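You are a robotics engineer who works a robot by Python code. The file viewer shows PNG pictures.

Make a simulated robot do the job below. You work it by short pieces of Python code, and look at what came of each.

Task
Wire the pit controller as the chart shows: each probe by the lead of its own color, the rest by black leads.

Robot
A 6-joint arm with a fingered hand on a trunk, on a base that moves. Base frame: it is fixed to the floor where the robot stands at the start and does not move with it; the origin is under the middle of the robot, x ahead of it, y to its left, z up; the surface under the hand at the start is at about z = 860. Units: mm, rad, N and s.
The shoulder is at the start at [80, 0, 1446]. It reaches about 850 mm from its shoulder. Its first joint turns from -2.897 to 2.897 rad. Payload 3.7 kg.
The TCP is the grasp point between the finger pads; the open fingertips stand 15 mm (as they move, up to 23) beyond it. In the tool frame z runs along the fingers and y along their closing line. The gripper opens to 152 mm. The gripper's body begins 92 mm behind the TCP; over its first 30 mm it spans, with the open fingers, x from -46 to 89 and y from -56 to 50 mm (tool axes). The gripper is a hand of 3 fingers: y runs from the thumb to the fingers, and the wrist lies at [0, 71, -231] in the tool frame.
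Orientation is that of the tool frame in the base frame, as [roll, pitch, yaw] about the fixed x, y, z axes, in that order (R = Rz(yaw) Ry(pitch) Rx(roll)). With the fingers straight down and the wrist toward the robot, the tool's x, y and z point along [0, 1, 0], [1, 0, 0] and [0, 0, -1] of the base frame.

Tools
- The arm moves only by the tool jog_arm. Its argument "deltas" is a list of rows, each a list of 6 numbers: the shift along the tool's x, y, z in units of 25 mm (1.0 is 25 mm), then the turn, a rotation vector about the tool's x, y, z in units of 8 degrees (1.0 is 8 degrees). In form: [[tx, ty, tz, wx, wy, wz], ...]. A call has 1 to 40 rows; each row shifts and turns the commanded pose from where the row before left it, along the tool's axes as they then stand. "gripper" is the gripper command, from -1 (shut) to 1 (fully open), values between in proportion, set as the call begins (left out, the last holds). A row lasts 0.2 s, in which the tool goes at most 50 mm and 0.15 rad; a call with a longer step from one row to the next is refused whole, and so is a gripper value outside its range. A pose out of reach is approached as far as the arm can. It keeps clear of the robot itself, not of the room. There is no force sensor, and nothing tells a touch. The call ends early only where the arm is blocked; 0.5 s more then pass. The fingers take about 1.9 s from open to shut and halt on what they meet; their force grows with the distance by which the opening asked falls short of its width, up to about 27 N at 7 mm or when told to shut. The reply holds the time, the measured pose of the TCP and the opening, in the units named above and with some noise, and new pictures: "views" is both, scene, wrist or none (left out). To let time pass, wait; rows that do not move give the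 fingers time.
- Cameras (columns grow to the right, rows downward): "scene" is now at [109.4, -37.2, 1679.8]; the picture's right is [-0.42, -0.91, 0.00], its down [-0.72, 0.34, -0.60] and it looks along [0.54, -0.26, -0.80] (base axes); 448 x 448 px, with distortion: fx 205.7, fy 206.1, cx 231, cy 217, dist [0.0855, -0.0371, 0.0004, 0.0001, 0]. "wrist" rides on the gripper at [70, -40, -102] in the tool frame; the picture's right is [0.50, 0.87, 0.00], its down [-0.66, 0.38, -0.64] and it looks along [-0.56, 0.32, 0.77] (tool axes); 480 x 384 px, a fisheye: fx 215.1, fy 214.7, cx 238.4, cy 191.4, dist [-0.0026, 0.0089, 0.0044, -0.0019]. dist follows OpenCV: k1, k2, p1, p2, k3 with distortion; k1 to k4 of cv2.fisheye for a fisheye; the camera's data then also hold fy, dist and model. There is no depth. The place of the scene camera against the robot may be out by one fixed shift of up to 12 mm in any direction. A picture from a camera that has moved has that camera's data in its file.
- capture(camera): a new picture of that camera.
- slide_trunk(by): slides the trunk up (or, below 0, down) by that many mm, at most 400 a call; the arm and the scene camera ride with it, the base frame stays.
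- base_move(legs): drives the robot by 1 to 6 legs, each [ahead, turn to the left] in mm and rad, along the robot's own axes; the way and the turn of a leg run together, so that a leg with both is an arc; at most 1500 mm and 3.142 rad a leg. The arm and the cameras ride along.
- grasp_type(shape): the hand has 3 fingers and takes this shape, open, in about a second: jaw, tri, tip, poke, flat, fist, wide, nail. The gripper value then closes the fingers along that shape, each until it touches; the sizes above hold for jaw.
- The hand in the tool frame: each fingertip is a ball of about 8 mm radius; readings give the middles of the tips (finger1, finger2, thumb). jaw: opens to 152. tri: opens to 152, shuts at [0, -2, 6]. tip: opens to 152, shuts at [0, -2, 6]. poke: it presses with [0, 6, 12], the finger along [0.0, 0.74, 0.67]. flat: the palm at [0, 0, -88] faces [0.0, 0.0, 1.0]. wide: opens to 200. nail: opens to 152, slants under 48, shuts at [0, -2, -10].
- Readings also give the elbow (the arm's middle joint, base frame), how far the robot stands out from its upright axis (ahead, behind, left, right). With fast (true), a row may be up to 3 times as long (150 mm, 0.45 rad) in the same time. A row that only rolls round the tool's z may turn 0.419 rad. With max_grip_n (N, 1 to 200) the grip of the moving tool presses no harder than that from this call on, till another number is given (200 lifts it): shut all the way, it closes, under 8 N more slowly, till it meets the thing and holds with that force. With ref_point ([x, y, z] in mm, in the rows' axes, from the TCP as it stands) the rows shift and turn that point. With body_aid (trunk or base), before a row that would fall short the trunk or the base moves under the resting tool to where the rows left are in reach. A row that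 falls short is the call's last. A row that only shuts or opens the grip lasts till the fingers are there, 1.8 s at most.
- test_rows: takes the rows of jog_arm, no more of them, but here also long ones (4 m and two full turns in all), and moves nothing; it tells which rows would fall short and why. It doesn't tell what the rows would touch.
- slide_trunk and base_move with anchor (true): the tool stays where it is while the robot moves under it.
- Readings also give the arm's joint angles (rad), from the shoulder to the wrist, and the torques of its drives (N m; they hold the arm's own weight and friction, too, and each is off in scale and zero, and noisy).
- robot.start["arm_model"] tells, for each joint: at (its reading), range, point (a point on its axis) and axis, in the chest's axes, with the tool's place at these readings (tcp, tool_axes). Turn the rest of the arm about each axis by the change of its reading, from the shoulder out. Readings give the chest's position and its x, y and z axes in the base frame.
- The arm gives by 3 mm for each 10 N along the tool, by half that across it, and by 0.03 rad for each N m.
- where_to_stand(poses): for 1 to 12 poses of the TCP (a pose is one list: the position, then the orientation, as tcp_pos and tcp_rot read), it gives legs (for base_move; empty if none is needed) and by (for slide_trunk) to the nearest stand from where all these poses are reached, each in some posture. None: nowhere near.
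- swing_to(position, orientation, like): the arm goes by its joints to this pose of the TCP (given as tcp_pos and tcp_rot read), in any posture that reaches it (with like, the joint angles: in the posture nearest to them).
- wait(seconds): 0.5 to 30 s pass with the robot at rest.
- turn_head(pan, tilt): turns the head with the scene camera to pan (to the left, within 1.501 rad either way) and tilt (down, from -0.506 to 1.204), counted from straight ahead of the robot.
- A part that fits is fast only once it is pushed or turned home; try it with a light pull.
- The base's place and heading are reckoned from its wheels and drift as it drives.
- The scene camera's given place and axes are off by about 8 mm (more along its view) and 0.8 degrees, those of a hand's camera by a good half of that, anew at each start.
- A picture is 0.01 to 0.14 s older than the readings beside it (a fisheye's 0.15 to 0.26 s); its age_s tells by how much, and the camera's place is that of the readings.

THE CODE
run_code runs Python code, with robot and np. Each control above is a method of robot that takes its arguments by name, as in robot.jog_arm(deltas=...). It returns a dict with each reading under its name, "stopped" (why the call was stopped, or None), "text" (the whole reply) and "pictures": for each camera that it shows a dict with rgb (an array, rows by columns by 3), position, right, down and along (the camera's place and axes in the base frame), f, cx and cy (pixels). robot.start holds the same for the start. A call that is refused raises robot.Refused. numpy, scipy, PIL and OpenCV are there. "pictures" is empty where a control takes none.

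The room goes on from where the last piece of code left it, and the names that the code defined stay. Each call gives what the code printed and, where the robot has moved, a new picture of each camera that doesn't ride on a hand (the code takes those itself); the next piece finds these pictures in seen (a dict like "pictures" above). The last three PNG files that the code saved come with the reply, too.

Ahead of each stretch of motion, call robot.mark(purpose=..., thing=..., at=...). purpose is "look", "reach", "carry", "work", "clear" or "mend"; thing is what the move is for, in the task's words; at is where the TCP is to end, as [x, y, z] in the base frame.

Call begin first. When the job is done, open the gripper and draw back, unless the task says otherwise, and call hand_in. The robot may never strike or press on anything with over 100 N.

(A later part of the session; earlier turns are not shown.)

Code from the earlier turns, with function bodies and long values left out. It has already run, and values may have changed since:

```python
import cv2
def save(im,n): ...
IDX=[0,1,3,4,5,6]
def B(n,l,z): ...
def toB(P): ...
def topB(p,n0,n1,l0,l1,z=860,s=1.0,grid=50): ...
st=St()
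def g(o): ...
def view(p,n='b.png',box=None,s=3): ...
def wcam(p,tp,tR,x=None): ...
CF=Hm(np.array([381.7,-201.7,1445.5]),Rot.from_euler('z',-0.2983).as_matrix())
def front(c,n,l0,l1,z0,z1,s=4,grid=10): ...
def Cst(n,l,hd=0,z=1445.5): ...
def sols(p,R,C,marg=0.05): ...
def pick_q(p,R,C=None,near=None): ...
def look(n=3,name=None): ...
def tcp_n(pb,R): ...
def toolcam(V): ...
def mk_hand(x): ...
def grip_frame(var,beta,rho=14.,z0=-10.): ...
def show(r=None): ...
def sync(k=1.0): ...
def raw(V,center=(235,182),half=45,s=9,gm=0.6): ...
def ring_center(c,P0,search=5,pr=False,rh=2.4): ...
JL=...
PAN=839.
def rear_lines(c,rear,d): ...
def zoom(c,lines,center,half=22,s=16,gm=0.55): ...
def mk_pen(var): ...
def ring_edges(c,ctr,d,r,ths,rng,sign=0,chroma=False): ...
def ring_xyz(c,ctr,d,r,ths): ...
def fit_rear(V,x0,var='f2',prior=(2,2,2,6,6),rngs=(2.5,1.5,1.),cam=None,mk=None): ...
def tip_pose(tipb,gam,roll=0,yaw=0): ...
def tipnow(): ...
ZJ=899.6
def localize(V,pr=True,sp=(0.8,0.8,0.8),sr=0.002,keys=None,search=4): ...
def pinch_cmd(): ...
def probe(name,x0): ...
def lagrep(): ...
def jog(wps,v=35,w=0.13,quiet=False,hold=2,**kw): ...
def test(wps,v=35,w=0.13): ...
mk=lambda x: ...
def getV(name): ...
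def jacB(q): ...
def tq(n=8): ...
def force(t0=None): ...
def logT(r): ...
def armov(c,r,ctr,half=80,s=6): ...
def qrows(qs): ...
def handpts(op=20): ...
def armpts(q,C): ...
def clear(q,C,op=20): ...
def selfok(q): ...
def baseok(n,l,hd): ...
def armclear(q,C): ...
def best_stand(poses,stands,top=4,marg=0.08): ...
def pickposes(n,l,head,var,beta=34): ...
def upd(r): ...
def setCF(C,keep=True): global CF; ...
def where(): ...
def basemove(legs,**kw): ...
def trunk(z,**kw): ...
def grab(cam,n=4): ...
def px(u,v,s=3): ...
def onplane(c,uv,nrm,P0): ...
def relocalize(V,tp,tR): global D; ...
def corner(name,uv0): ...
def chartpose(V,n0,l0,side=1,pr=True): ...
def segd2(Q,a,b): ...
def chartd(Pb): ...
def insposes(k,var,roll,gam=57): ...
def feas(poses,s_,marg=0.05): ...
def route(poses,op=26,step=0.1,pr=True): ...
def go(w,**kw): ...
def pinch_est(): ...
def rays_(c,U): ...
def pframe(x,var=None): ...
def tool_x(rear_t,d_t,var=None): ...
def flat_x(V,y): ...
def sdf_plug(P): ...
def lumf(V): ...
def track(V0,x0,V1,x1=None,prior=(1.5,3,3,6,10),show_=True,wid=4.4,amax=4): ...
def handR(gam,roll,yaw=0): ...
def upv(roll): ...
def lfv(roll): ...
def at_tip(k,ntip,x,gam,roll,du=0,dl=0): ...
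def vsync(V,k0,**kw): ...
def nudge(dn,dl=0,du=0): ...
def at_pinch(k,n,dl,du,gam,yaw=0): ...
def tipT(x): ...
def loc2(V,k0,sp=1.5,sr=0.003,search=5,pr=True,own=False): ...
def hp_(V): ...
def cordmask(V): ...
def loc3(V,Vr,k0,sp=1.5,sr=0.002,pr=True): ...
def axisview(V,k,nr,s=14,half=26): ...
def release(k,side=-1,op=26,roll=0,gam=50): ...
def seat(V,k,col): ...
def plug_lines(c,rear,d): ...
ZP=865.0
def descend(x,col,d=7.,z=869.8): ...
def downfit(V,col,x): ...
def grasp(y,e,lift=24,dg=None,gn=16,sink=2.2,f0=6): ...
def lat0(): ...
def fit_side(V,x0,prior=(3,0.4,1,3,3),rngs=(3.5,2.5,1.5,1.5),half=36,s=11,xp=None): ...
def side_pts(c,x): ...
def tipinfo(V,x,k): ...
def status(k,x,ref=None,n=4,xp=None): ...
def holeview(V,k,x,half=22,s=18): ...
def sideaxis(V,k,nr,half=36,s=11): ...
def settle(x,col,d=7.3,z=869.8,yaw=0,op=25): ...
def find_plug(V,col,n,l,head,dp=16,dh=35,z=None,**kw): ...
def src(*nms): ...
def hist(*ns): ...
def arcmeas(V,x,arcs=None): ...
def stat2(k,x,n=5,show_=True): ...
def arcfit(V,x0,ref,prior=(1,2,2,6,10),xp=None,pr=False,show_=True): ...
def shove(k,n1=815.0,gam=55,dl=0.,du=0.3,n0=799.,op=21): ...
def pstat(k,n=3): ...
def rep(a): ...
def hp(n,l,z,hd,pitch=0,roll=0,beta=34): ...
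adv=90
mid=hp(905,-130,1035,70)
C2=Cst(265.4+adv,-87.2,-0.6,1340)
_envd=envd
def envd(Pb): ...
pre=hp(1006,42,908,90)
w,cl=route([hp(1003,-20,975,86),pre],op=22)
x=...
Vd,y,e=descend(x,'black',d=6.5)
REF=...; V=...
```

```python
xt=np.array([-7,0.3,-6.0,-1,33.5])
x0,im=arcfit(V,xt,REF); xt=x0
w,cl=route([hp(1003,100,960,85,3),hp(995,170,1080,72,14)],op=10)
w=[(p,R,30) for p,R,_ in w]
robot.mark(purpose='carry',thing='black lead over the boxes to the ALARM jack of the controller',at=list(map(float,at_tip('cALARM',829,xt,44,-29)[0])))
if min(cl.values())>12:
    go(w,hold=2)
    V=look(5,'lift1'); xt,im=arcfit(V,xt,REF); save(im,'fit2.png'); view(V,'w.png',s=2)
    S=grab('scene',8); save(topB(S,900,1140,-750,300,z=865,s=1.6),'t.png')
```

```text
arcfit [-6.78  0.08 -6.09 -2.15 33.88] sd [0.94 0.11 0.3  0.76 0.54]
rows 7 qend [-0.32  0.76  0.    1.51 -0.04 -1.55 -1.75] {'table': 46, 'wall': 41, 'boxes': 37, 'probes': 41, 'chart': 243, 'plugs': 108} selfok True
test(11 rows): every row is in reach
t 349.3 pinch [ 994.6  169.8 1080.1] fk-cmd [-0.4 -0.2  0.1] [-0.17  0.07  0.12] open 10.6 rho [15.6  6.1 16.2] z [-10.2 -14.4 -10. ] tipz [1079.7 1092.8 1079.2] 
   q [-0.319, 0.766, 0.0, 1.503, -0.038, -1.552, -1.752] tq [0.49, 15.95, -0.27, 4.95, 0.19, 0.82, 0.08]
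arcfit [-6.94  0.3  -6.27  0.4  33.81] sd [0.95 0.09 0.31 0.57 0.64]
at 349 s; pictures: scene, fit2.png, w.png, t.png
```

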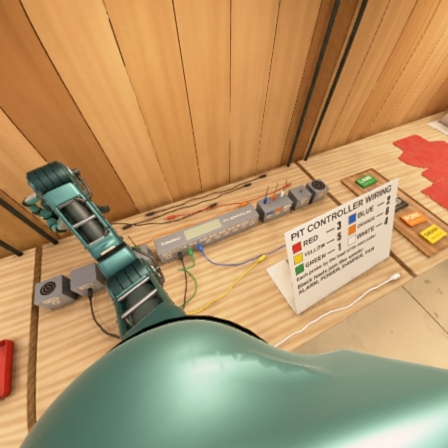

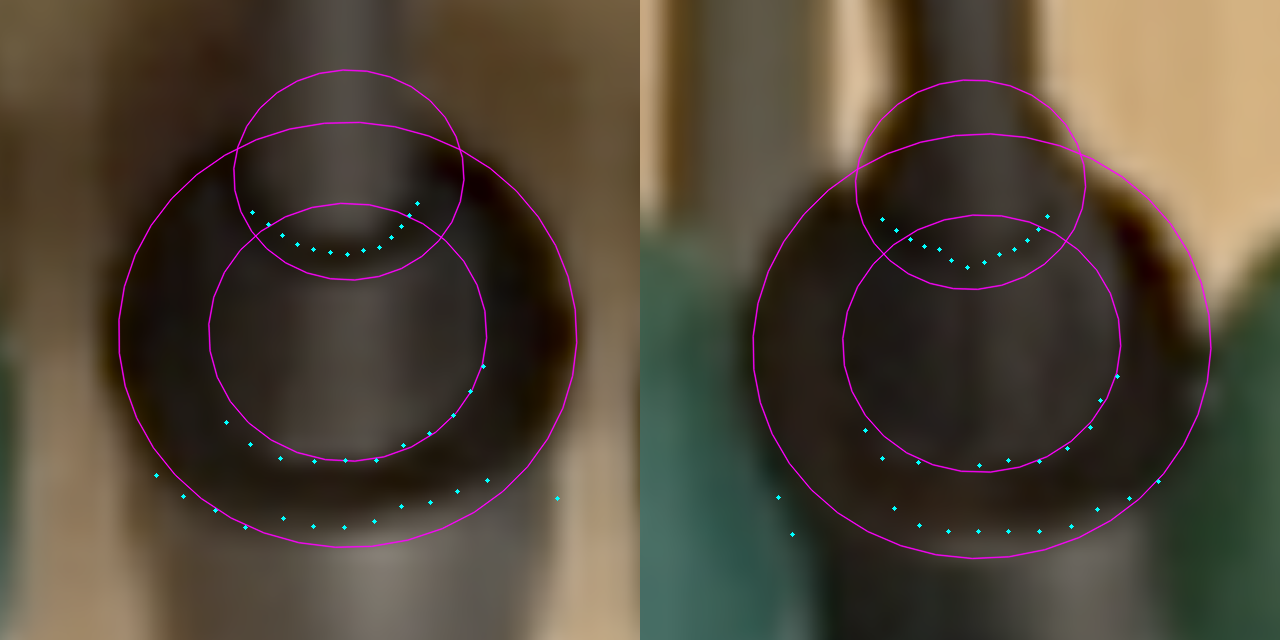

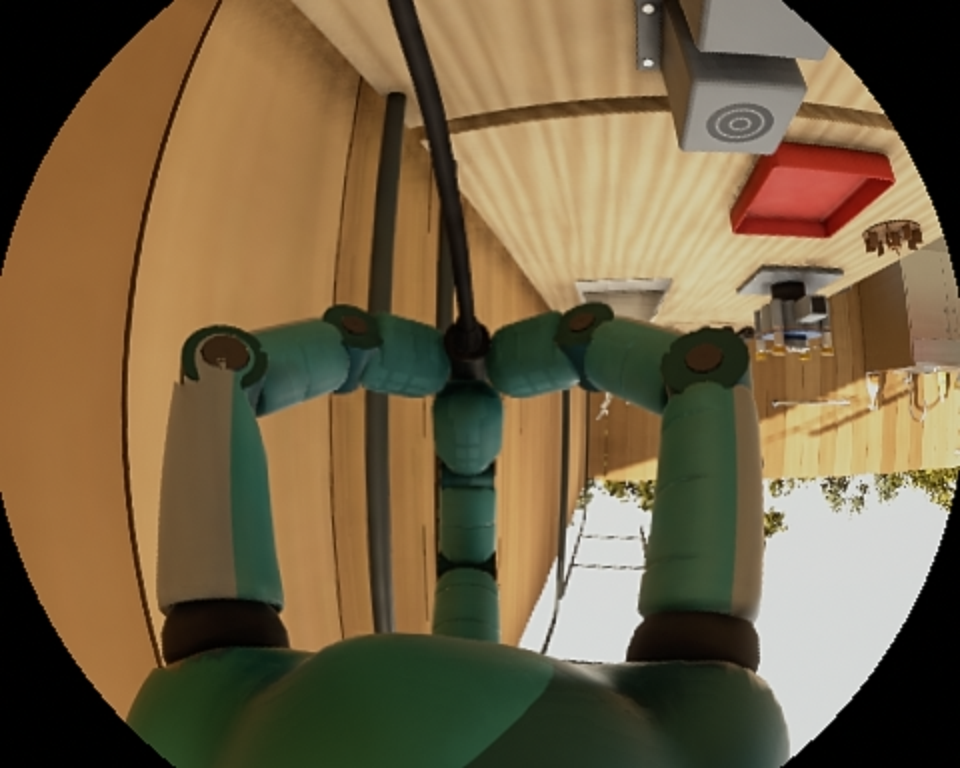

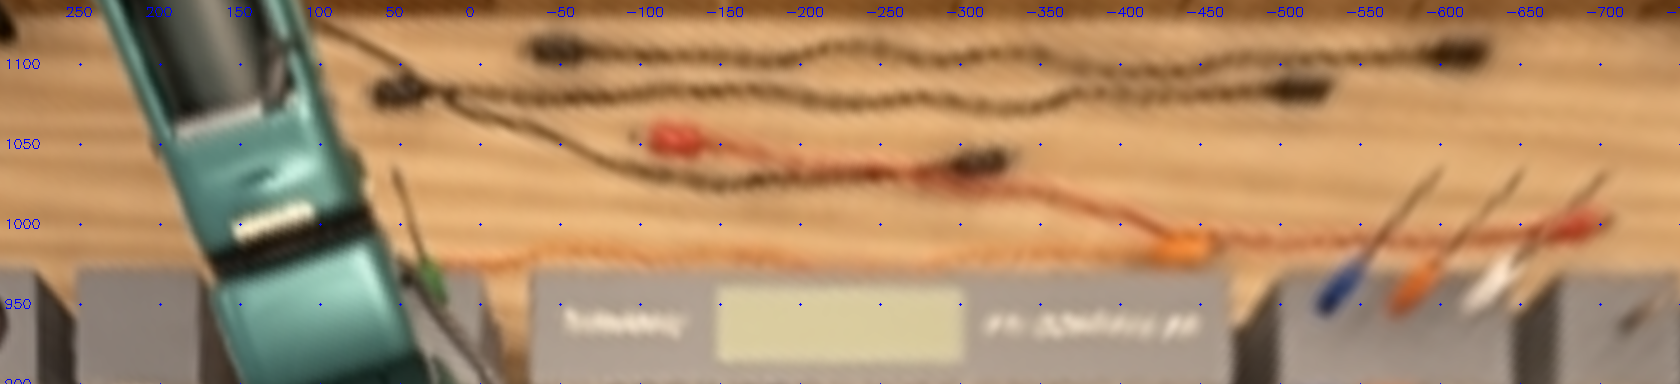

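```python
w,cl=route([hp(990,230,1210,62,35),hp(985,255,1380,52,58),hp(985,265,1505,45,72)],op=10)
w=[(p,R,26) for p,R,_ in w]
if min(cl.values())>12 and go(w,hold=4):
    V=look(3,'lift2'); view(V,'w.png',s=2)
    S=grab('scene',6); save(topB(S,900,1140,-750,300,z=865,s=1.6),'t.png'); view(S,'s.png',s=2)
```

```text
rows 14 qend [-0.61  1.17  0.    1.74 -0.41 -1.45 -0.9 ] {'table': 203, 'wall': 66, 'boxes': 163, 'probes': 81, 'chart': 285, 'plugs': 190} selfok True
test(28 rows): every row is in reach
t 356.2 pinch [ 984.6  264.3 1504.9] fk-cmd [-0.3 -0.7 -0.1] [-0.08  0.24  0.07] open 10.5 rho [15.6  6.1 16.2] z [-10.2 -14.4 -10. ] tipz [1504.2 1516.3 1503.7] 
   q [-0.604, 1.171, 0.0, 1.737, -0.401, -1.459, -0.901] tq [-0.36, 17.08, -0.34, 2.96, -0.07, 1.38, 0.04]
at 359 s; pictures: scene, w.png, t.png, s.png
```

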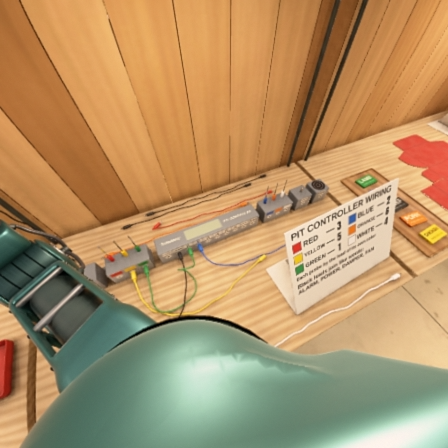

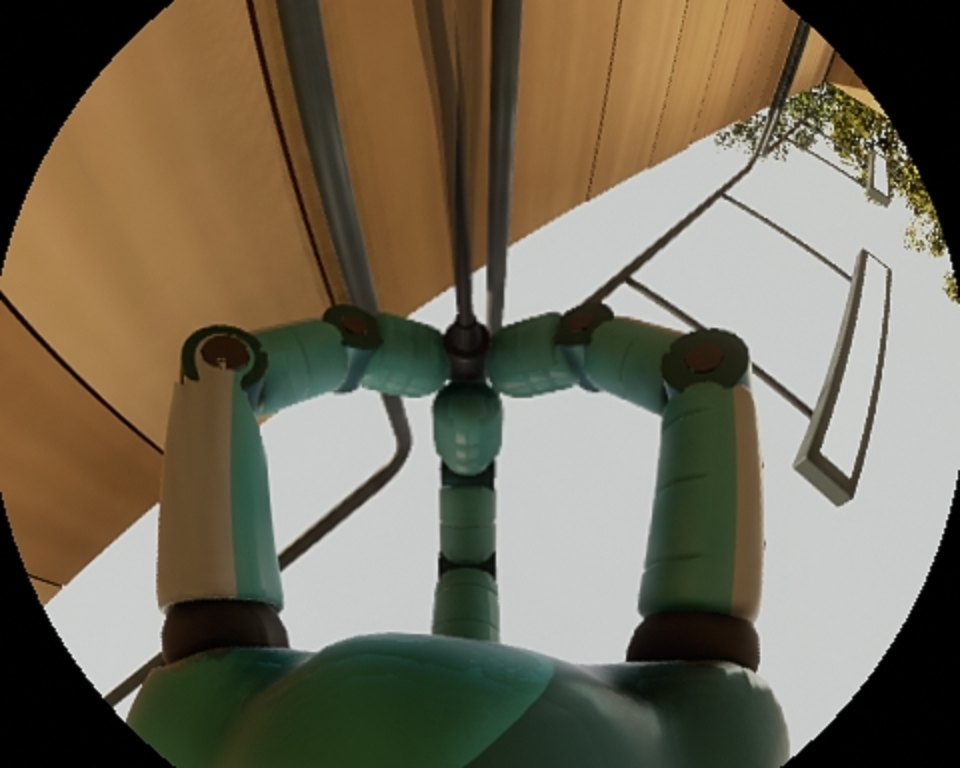

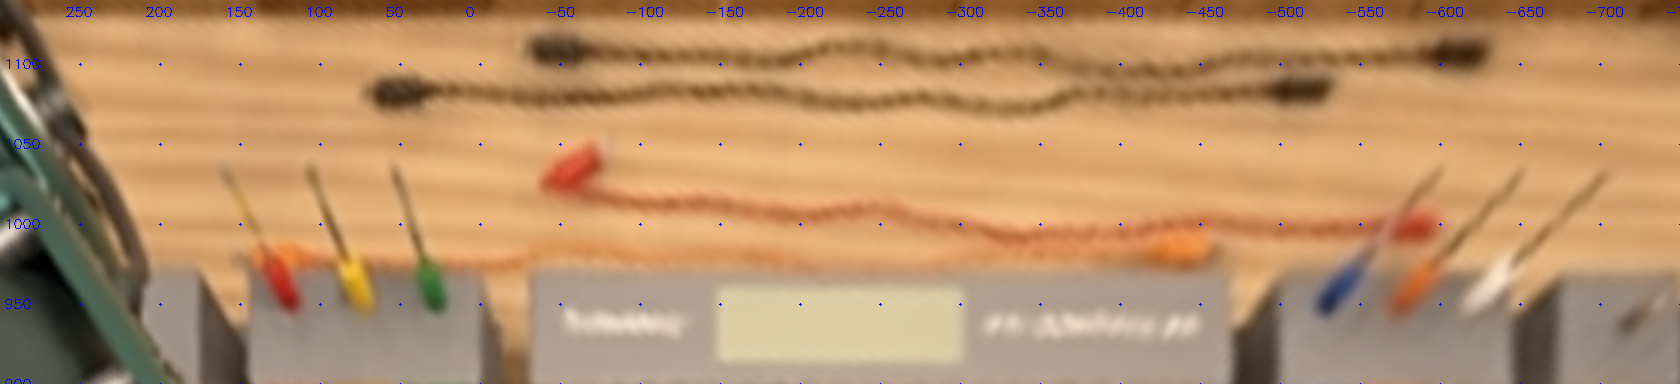

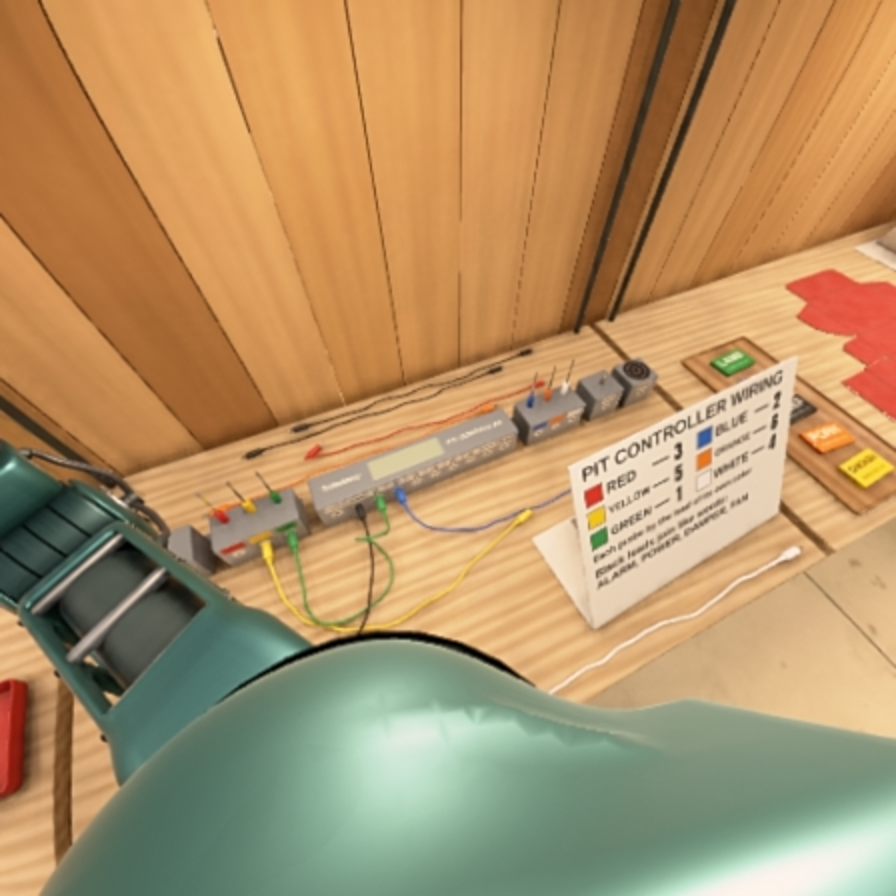

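```python
w,cl=route([hp(950,272,1560,45,75)],op=10)
w=[(p,R,22) for p,R,_ in w]
if go(w,hold=0):
    basemove([[-150,0]])
    C=CF
    for p in [(770,290,1540,45,75),(735,285,1445,45,75),(690,240,1390,45,70),(655,190,1290,40,62),(660,100,1160,28,45),(720,-10,1020,10,20),(770,-62,935,2,2)]:
        so=[q for q in sols(*hp(*p),C,0.03) if selfok(q)]; print(p,[q[IDX].round(2).tolist() for q in so])
    S=grab('scene',1); view(S,'s.png',s=2)
```

```text
rows 2 qend [-0.67  1.27  0.    1.76 -0.47 -1.53 -0.91] {'table': 338, 'wall': 110, 'boxes': 291, 'probes': 229, 'chart': 347, 'plugs': 313} selfok True
test(4 rows): every row is in reach
t 364.2 pinch [ 949.8  270.8 1560.4] fk-cmd [-0.2 -1.2  0.4] [0.08 0.15 0.08] open 10.5 rho [15.6  6.1 16.2] z [-10.2 -14.4 -10. ] tipz [1559.7 1571.4 1559.3] 
   q [-0.667, 1.271, 0.0, 1.763, -0.461, -1.531, -0.911] tq [-0.06, 16.31, -0.87, 2.55, 0.06, 1.48, 0.15]
base [ 201.   -86.7 1340. ] hd -0.4
t 366.4 pinch [ 796.7  271.2 1560.7] fk-cmd [ 0.2 -2.2  0.7] [0.11 0.13 0.04] open 10.5 rho [15.6  6.1 16.2] z [-10.2 -14.4 -10. ] tipz [1560.  1571.7 1559.6] 
   q [-0.667, 1.271, 0.0, 1.765, -0.463, -1.532, -0.911] tq [0.01, 16.95, -0.45, 2.2, 0.0, 1.35, 0.07]
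(770, 290, 1540, 45, 75) [[-0.75, 1.21, 1.84, -0.55, -1.55, -0.91]]
(735, 285, 1445, 45, 75) [[-0.8, 0.91, 2.09, -0.6, -1.51, -0.88]]
(690, 240, 1390, 45, 70) [[-0.8, 0.76, 2.38, -0.61, -1.69, -1.01]]
(655, 190, 1290, 40, 62) []
(660, 100, 1160, 28, 45) []
(720, -10, 1020, 10, 20) [[-0.39, 0.19, 2.23, -0.73, -1.9, -0.98]]
(770, -62, 935, 2, 2) [[-0.22, 0.37, 1.73, -0.66, -1.91, -0.97]]
at 367 s; pictures: scene, s.png
```

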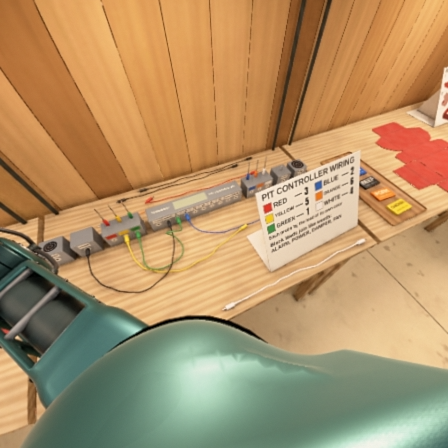

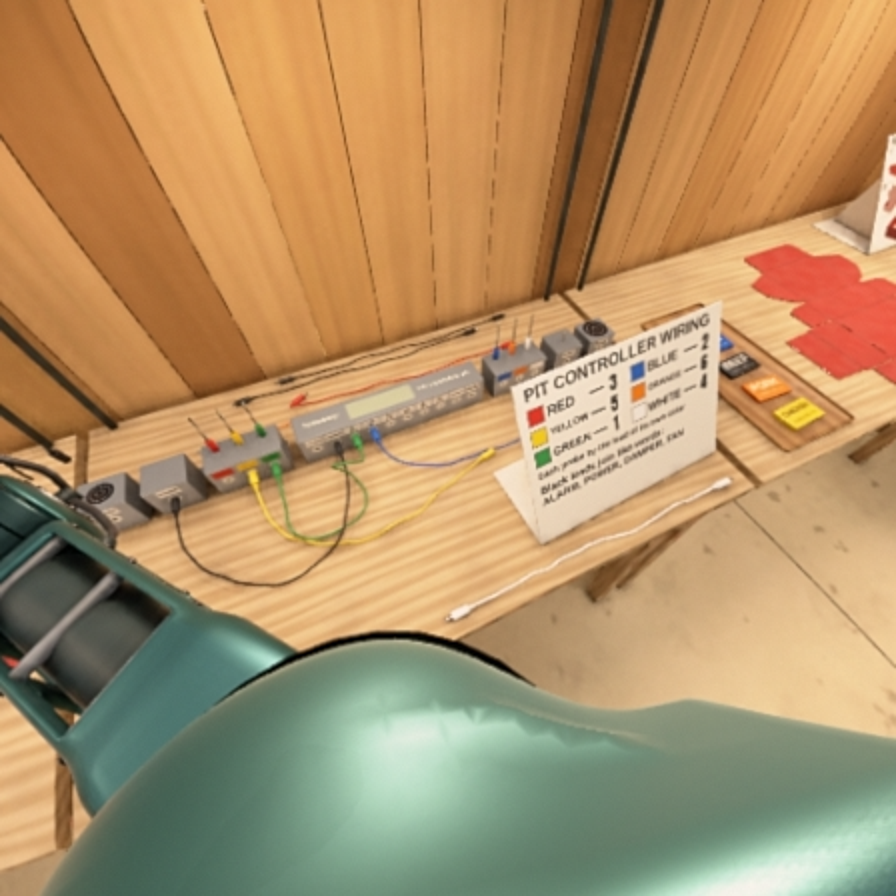

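```python
for p in [(690,240,1385),(665,195,1300),(680,110,1170),(725,5,1030)]:
    out=[]
    for hd in(0,15,30,45,60,75):
        ok=[pt for pt in range(0,91,10) if [q for q in sols(*hp(*p,hd,pt),CF,0.06) if selfok(q)]]
        out.append((hd,ok[:1]+ok[-1:]))
    print(p,out)
```

```text
(690, 240, 1385) [(0, [60, 90]), (15, [60, 90]), (30, [60, 90]), (45, [60, 90]), (60, [60, 90]), (75, [60, 90])]
(665, 195, 1300) [(0, [60, 90]), (15, [60, 90]), (30, [60, 90]), (45, [80, 90]), (60, [80, 90]), (75, [60, 90])]
(680, 110, 1170) [(0, [50, 90]), (15, [50, 90]), (30, [70, 90]), (45, [70, 90]), (60, [60, 90]), (75, [40, 90])]
(725, 5, 1030) [(0, [30, 90]), (15, [20, 90]), (30, [20, 90]), (45, [10, 90]), (60, [0, 90]), (75, [0, 90])]
at 367 s; pictures: none, as the robot has not moved
```

```python
w,cl=route([hp(750,285,1470,40,75),hp(735,280,1425,35,75),hp(695,240,1385,28,72),hp(668,195,1310,20,70),hp(680,110,1180,12,60),hp(728,8,1035,8,33)],op=10)
w=[(p,R,24 if i<12 else 34) for i,(p,R,_) in enumerate(w)]
if min(cl.values())>12 and go(w,hold=3):
    V=look(5,'laid'); xt,im=arcfit(V,xt,REF); view(V,'w.png',s=2)
    S=grab('scene',6); save(topB(S,450,900,-300,400,z=865,s=2),'t.png')
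```

```text
rows 21 qend [-0.48  0.11  0.    2.22 -0.81 -1.72 -0.74] {'table': 108, 'wall': 295, 'boxes': 141, 'probes': 140, 'chart': 312, 'plugs': 142} selfok True
test(32 rows): every row is in reach
t 377.9 pinch [ 727.7    8.6 1034.8] fk-cmd [-0.3  0.6 -0.2] [-0.    0.01  0.2 ] open 10.2 rho [16.7  6.3 13.9] z [-10.5 -13.9  -9.5] tipz [1033.7 1048.6 1034.6] 
   q [-0.482, 0.108, 0.0, 2.225, -0.808, -1.717, -0.737] tq [-0.52, 8.13, -0.56, 4.44, -0.51, 0.91, 0.08]
arcfit [-7.61  0.17 -6.79  1.33 28.59] sd [0.95 0.09 0.42 0.58 0.7 ]
at 378 s; pictures: scene, w.png, t.png
```

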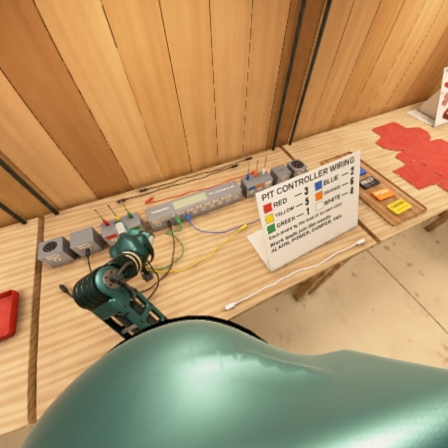

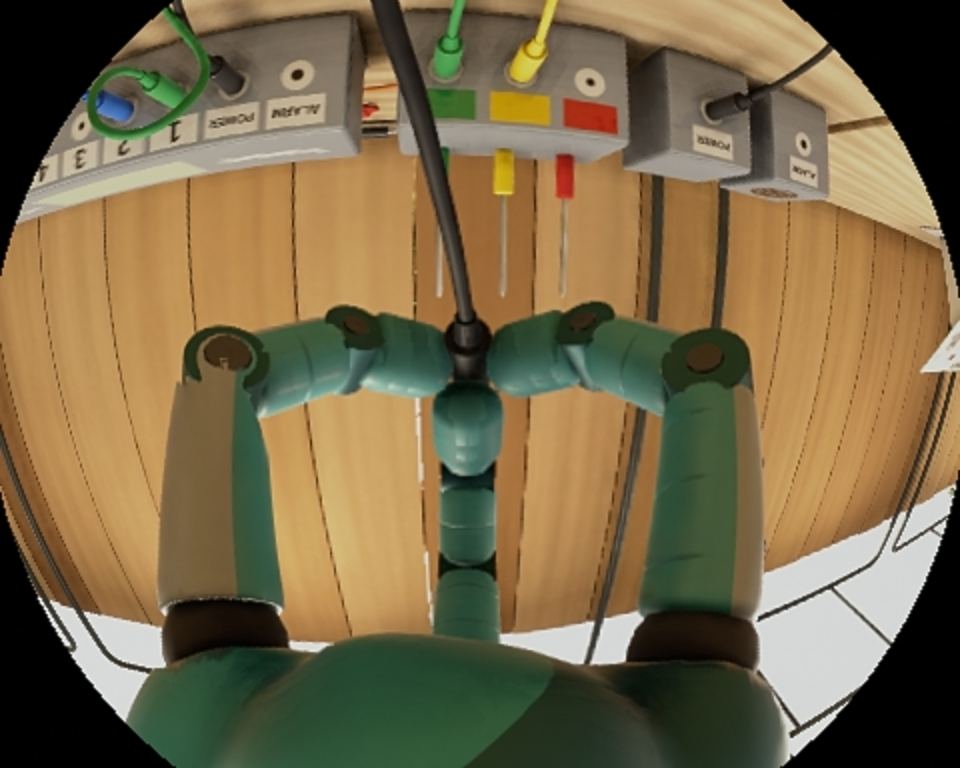

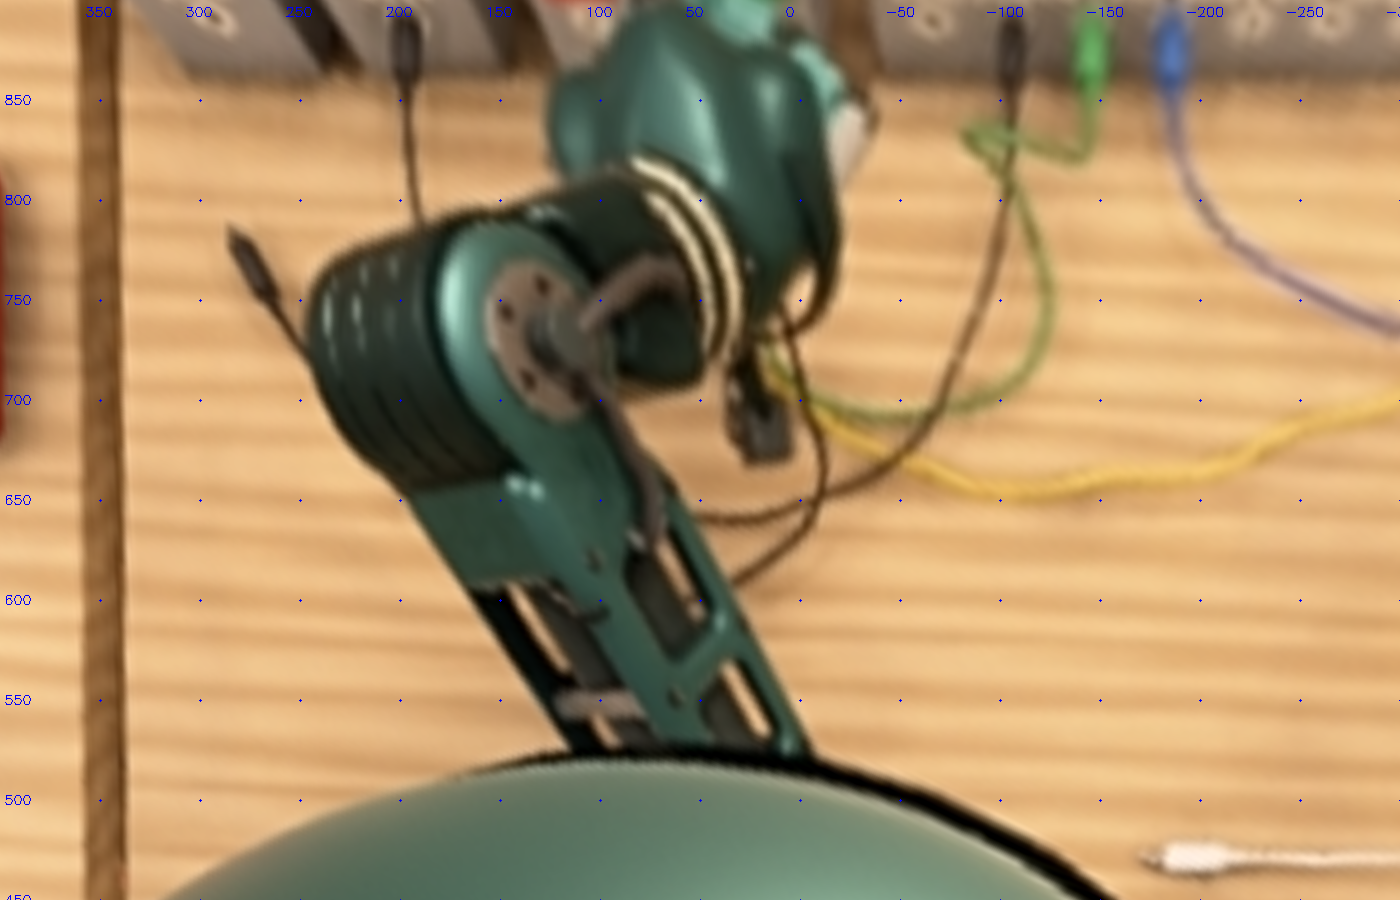

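```python
V=look(10,'laid'); xt,im=arcfit(V,xt,REF); save(im,'a.png')
x2,im2=track(REF[0],REF[1],V,xt); 
save(np.hstack([raw(getV(nm),center=(235,182),half=24,s=11,gm=0.5) for nm in('held','lift1','laid')]),'b.png')
K='cALARM'; ROLL=-29
tp,tR=loc2(V,K,own=True,sp=4,sr=0.006,search=8)
```

```text
arcfit [-8.31  0.19 -6.52  1.24 28.98] sd [0.94 0.09 0.4  0.57 0.69]
track [-6.58  0.03 -7.06  0.97 27.49] ncc [0.76 0.75] tip(tool) [-17.57  10.99  12.38]
loc2 [ 1.38 -0.2  -0.27] [ 0.07 -0.04 -0.05] [('RED', [-0.0, 0.0]), ('cALARM', [0.0, -0.0])]
at 378 s; pictures: a.png, b.png
```

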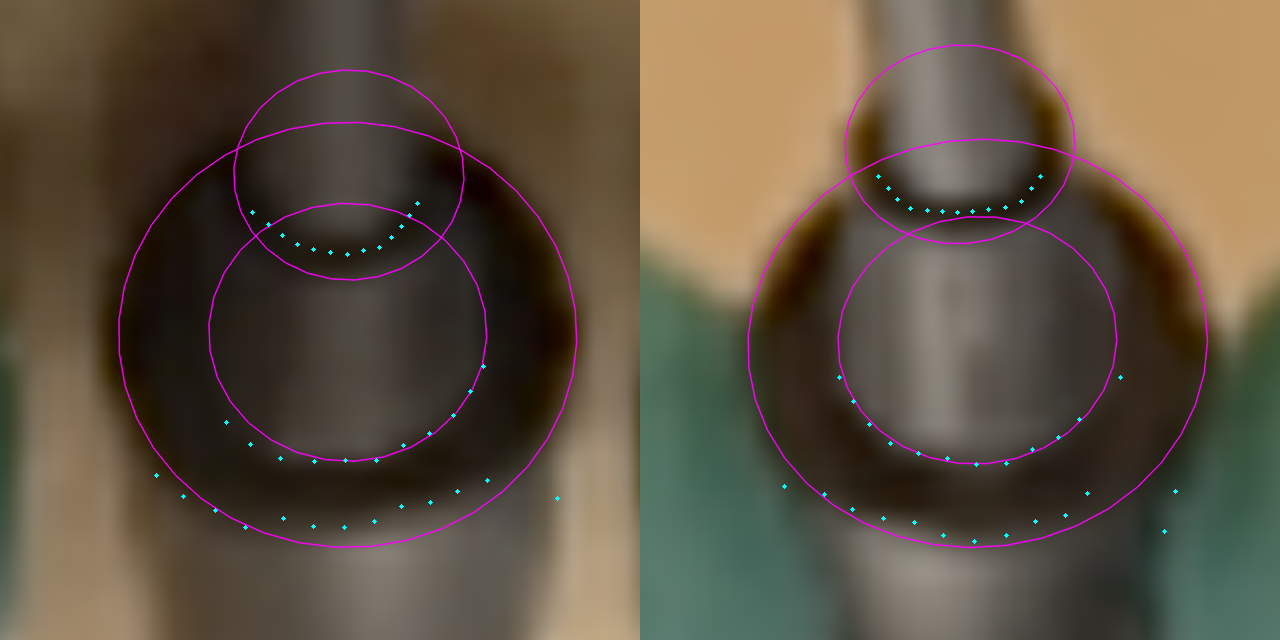

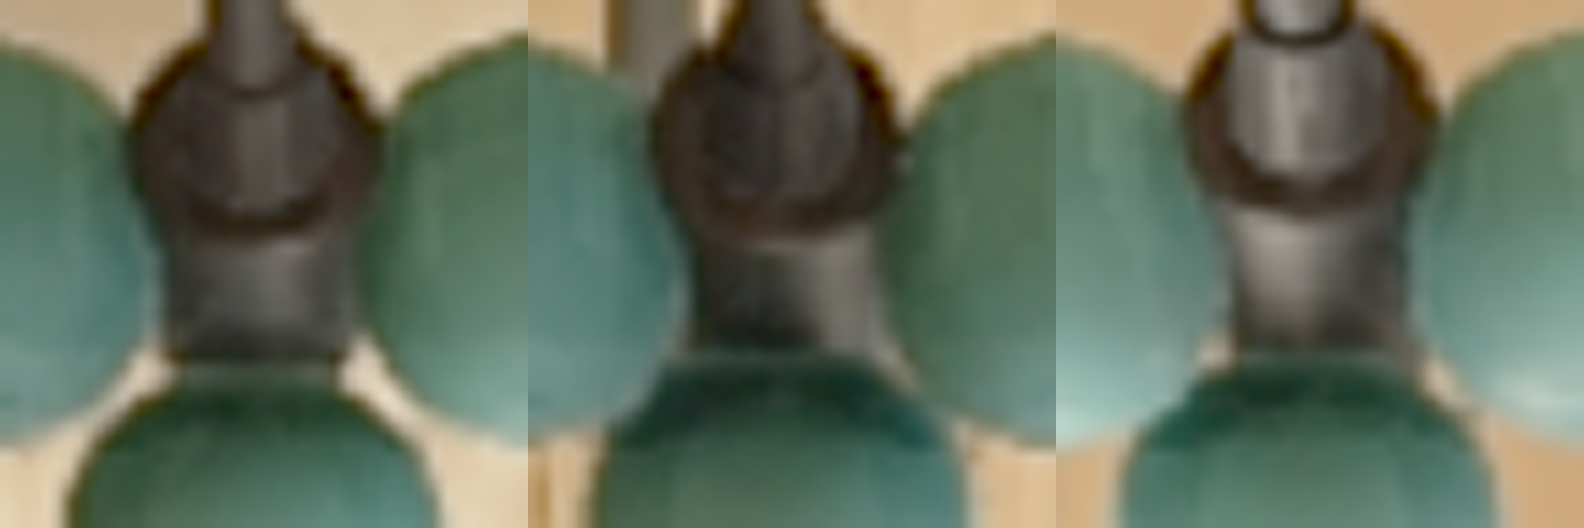

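```python
relocalize(V,tp,tR); sync()
xt=np.array([-7.6,0.15,-6.7,1.1,28.5])
tg=at_tip(K,829,xt,41,ROLL)
w,cl=route([hp(765,-35,960,3,12,-14,36),hp(788,-62,912,0,2,-27,40),tg],op=10)
w=[(p,R,36) for p,R,_ in w]
go(w,hold=3)
V=look(6,'pre'); tp,tR=vsync(V,K,own=True,sp=2.5); VPRE=wcam(V,tp,tR); T0q=np.array(st.r['joint torques'])[IDX]
V,xt,im=stat2(K,xt,n=8); save(im,'fit.png'); view(V,'w.png',s=2)
x2,im2=track(REF[0],REF[1],V,xt)
```

```text
base [ 202.3  -86.5 1340. ] hd -0.5
rows 8 qend [-0.4   0.43  0.    1.26 -1.15 -1.72 -0.66] {'table': 12, 'wall': 270, 'boxes': 5, 'probes': 57, 'chart': 269, 'plugs': 10} selfok True
test(8 rows): every row is in reach
t 380.2 pinch [797.2 -70.2 900.4] fk-cmd [-1.1 -0.5  0.5] [0.33 0.24 0.06] open 9.6 rho [14.5  5.  13.9] z [ -9.1 -13.7  -9.5] tipz [893.7 909.4 905.8] 
   q [-0.398, 0.426, 0.0, 1.267, -1.145, -1.724, -0.675] tq [-0.33, 11.76, -0.42, 4.59, -0.87, 0.26, 0.02]
loc2 [ 0.45  0.52 -0.02] [-0.  0.  0.] [('j5', [0.1, 0.0]), ('j6', [-0.1, -0.0]), ('cDAMPER', [-0.1, -0.0])]
base [ 202.7  -86.  1340. ] hd -0.5
arcfit [-7.96  0.21 -6.82 -0.68 29.05] sd [0.92 0.08 0.37 0.56 0.68]
  pinch [797.7  -0.5   0.6] rear [791.3  -0.2  -7.7] tip [828.   -1.3  -0.1] pitch 11.8 yaw -1.7 lag [-0. -0.  0.] F [0. 0. 0.] tips [ 12.4   7.6  -9.1  -4.    3.  -13.7   0.  -13.9  -9.5]
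track [-6.21  0.03 -7.68 -1.43 28.33] ncc [0.63 0.72] tip(tool) [-18.17   9.33  13.5 ]
at 380 s; pictures: scene, fit.png, w.png
```

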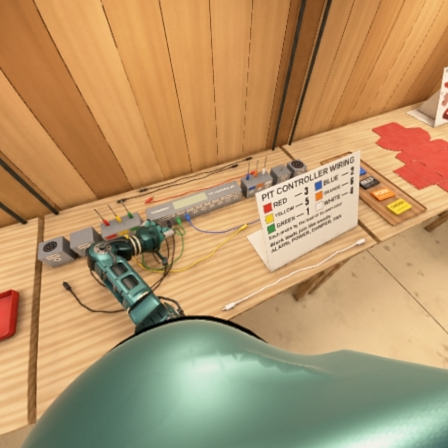

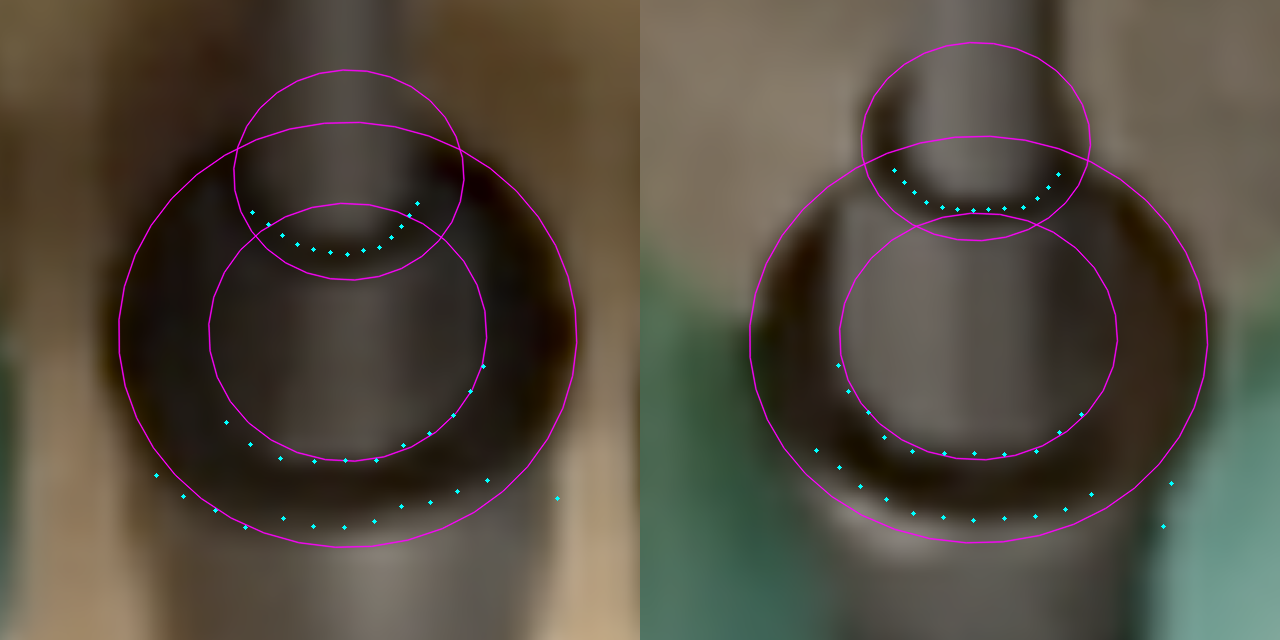

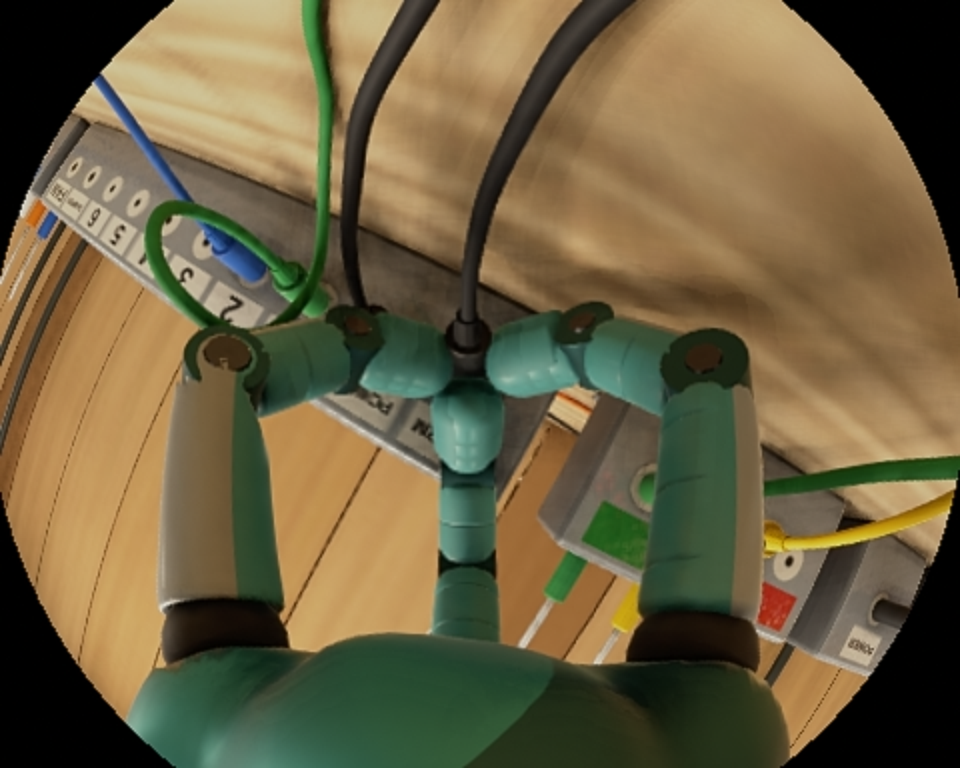

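```python
Vl=getV('laid'); Vl=wcam(Vl,*loc2(Vl,K,own=True,sp=4,sr=0.006,search=8))
Vn=look(8,'pre'); tp,tR=loc3(Vn,Vl,K,sp=2)
save(np.vstack([front(Vl,PAN,-260,130,860,940,s=4),front(wcam(Vn,tp,tR),PAN,-260,130,860,940,s=4),front(VPRE,PAN,-260,130,860,940,s=4)]),'t.png')
print(toB(tp-V['loc'][0]))
```

```text
loc2 [ 1.38 -0.2  -0.27] [ 0.07 -0.04 -0.05] [('RED', [-0.0, 0.0]), ('cALARM', [0.0, -0.0])]
loc3 [0.25 1.68 0.03] [ 0.09  0.01 -0.66] 3556 med 1.34
[0.2551312  1.67994888 0.04990183]
at 380 s; pictures: t.png
```

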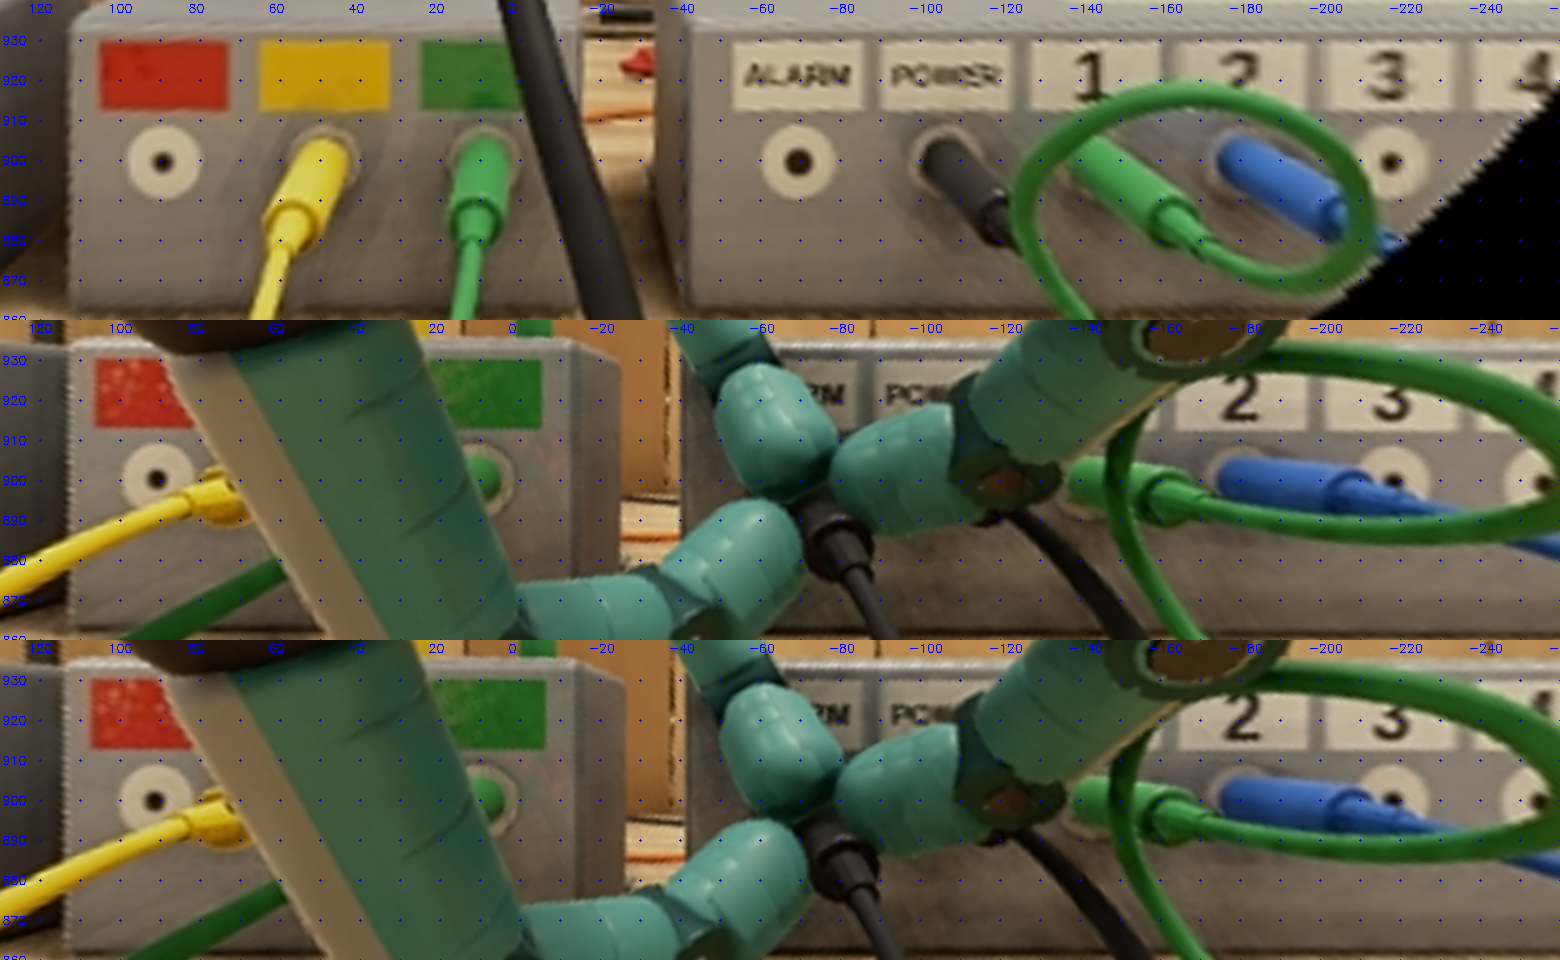

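```python
xt=np.array([-7.5,0.15,-7.0,-0.9,28.9])
robot.mark(purpose='work',thing='push black plug into the ALARM jack of the controller',at=list(map(float,nudge(20))))
def tipw(k,n,x,gam,du=0,dl=0,yaw=0):
    R=handR(gam,ROLL,yaw); return B(n,JL[k],ZJ)+du*upv(ROLL)+dl*lfv(ROLL)-R@tipT(x),R
jog([tipw(K,836,xt,43,-0.3,0,-0.5)+(4,),tipw(K,842.5,xt,45.5,0.8,0,-0.5)+(2.2,)],hold=3,quiet=True)
V,xt,im=stat2(K,xt,n=8); save(np.hstack([im[:,640:],cv2.resize(axisview(V,K,805),(640,640))]),'a.png')
```

```text
arcfit [-7.95  0.81 -7.23  0.28 26.66] sd [0.91 0.08 0.41 0.49 0.76]
  pinch [809.8   0.1  -2.2] rear [804.7   0.9 -11.6] tip [840.1   1.2   0.6] pitch 19.0 yaw 0.5 lag [-1.9 -0.1 -1.1] F [4.1 0.6 0.3] tips [ 12.4   7.6  -9.1   2.1  -1.5 -18.    0.  -13.9  -9.5]
at 382 s; pictures: scene, a.png
```

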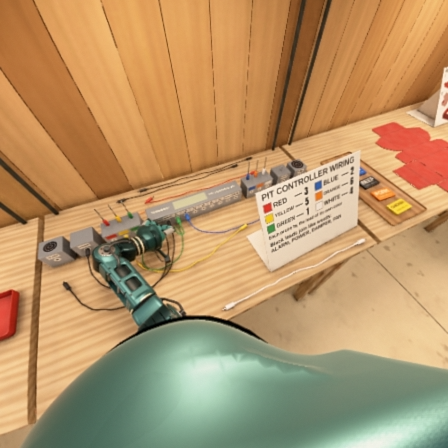

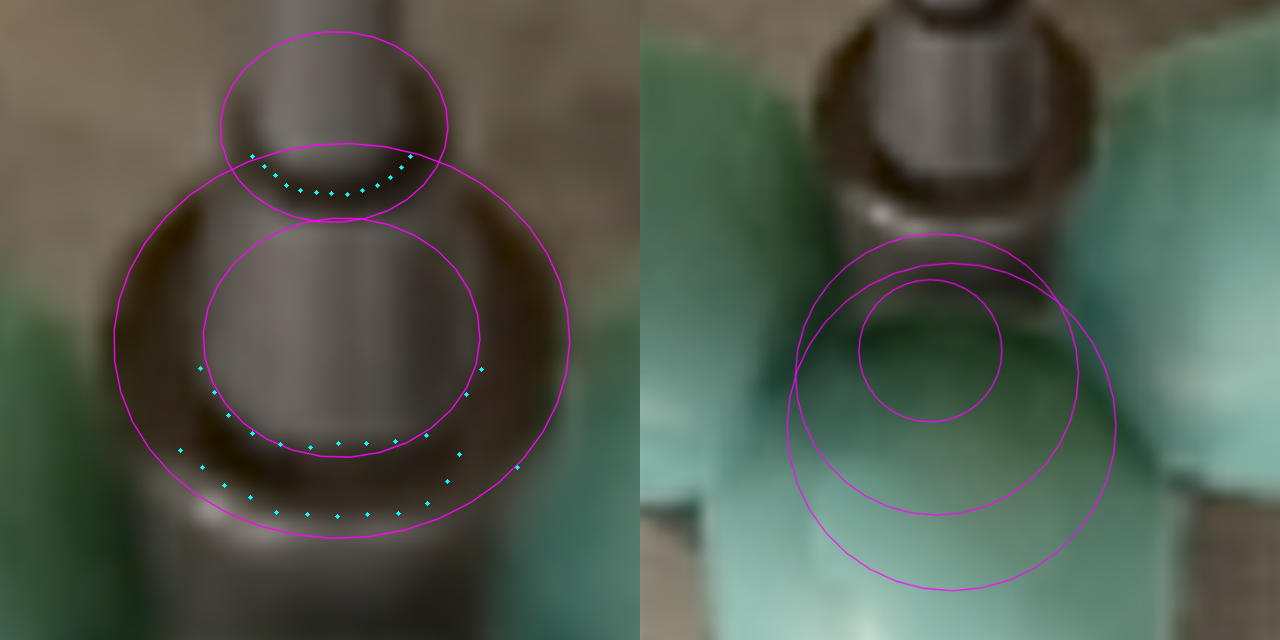

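```python
jog([at_pinch(K,813.5,-0.3,3.0,46,0)+(1.4,),at_pinch(K,815.5,-0.5,7.5,48,0)+(1.4,)],hold=3,quiet=True)
V,x_,im=stat2(K,np.array([-8,0.7,-6.5,0,44]),n=8); save(np.hstack([im[:,640:],cv2.resize(axisview(V,K,805),(640,640))]),'a.png')
```

```text
arcfit [-7.92  0.03 -7.6   0.59 42.81] sd [0.96 0.09 0.19 0.62 0.53]
  pinch [812.8   0.1   5.3] rear [805.7   0.1  -3.1] tip [843.    0.1   0.6] pitch 5.6 yaw 0.0 lag [-2.7  0.4 -2.1] F [5.8 1.  0.9] tips [ 12.4   7.6  -9.1   2.8  -2.1 -17.6   0.  -13.9  -9.5]
at 385 s; pictures: scene, a.png
```

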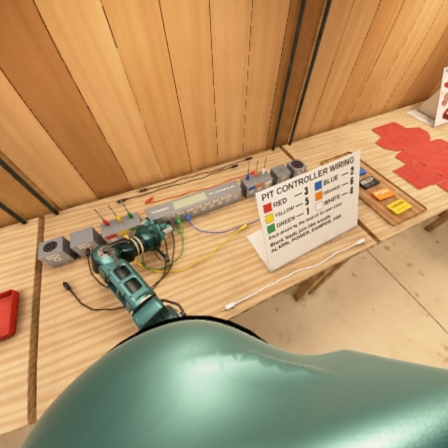

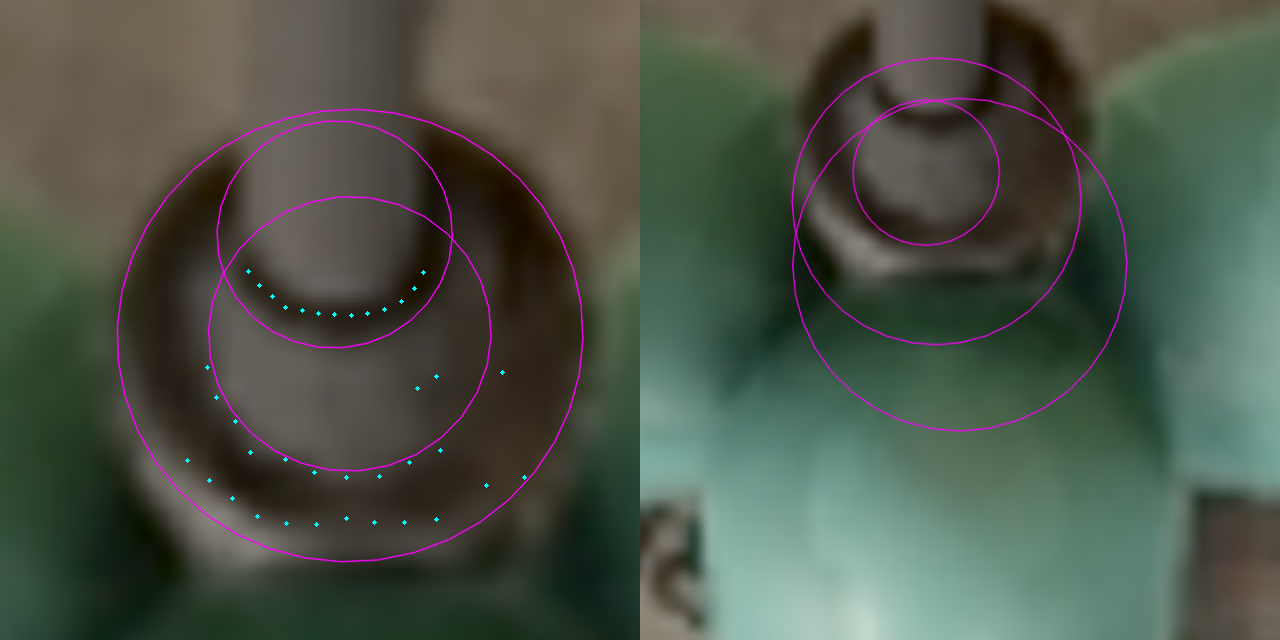

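```python
jog([at_pinch(K,816.5,-0.4,10.2,54,0)+(1.5,),at_pinch(K,822,-0.4,10.4,57,0)+(1.8,)],hold=3,quiet=True)
V,x_,im=stat2(K,np.array([-8,0.1,-7.4,0,55]),n=8); save(np.hstack([im[:,640:],cv2.resize(axisview(V,K,811),(640,640))]),'a.png')
```

```text
arcfit [-7.6   0.22 -8.78  5.99 64.74] sd [0.96 0.1  0.26 0.85 0.6 ]
  pinch [814.9   0.1   7.5] rear [806.3   0.4  -0.3] tip [843.3   3.9  -5. ] pitch -7.2 yaw 5.3 lag [-7.1  0.4 -2.8] F [5.6 1.5 2.2] tips [ 12.4   7.6  -9.1   2.1  -3.  -19.1   0.  -13.9  -9.5]
at 387 s; pictures: scene, a.png
```

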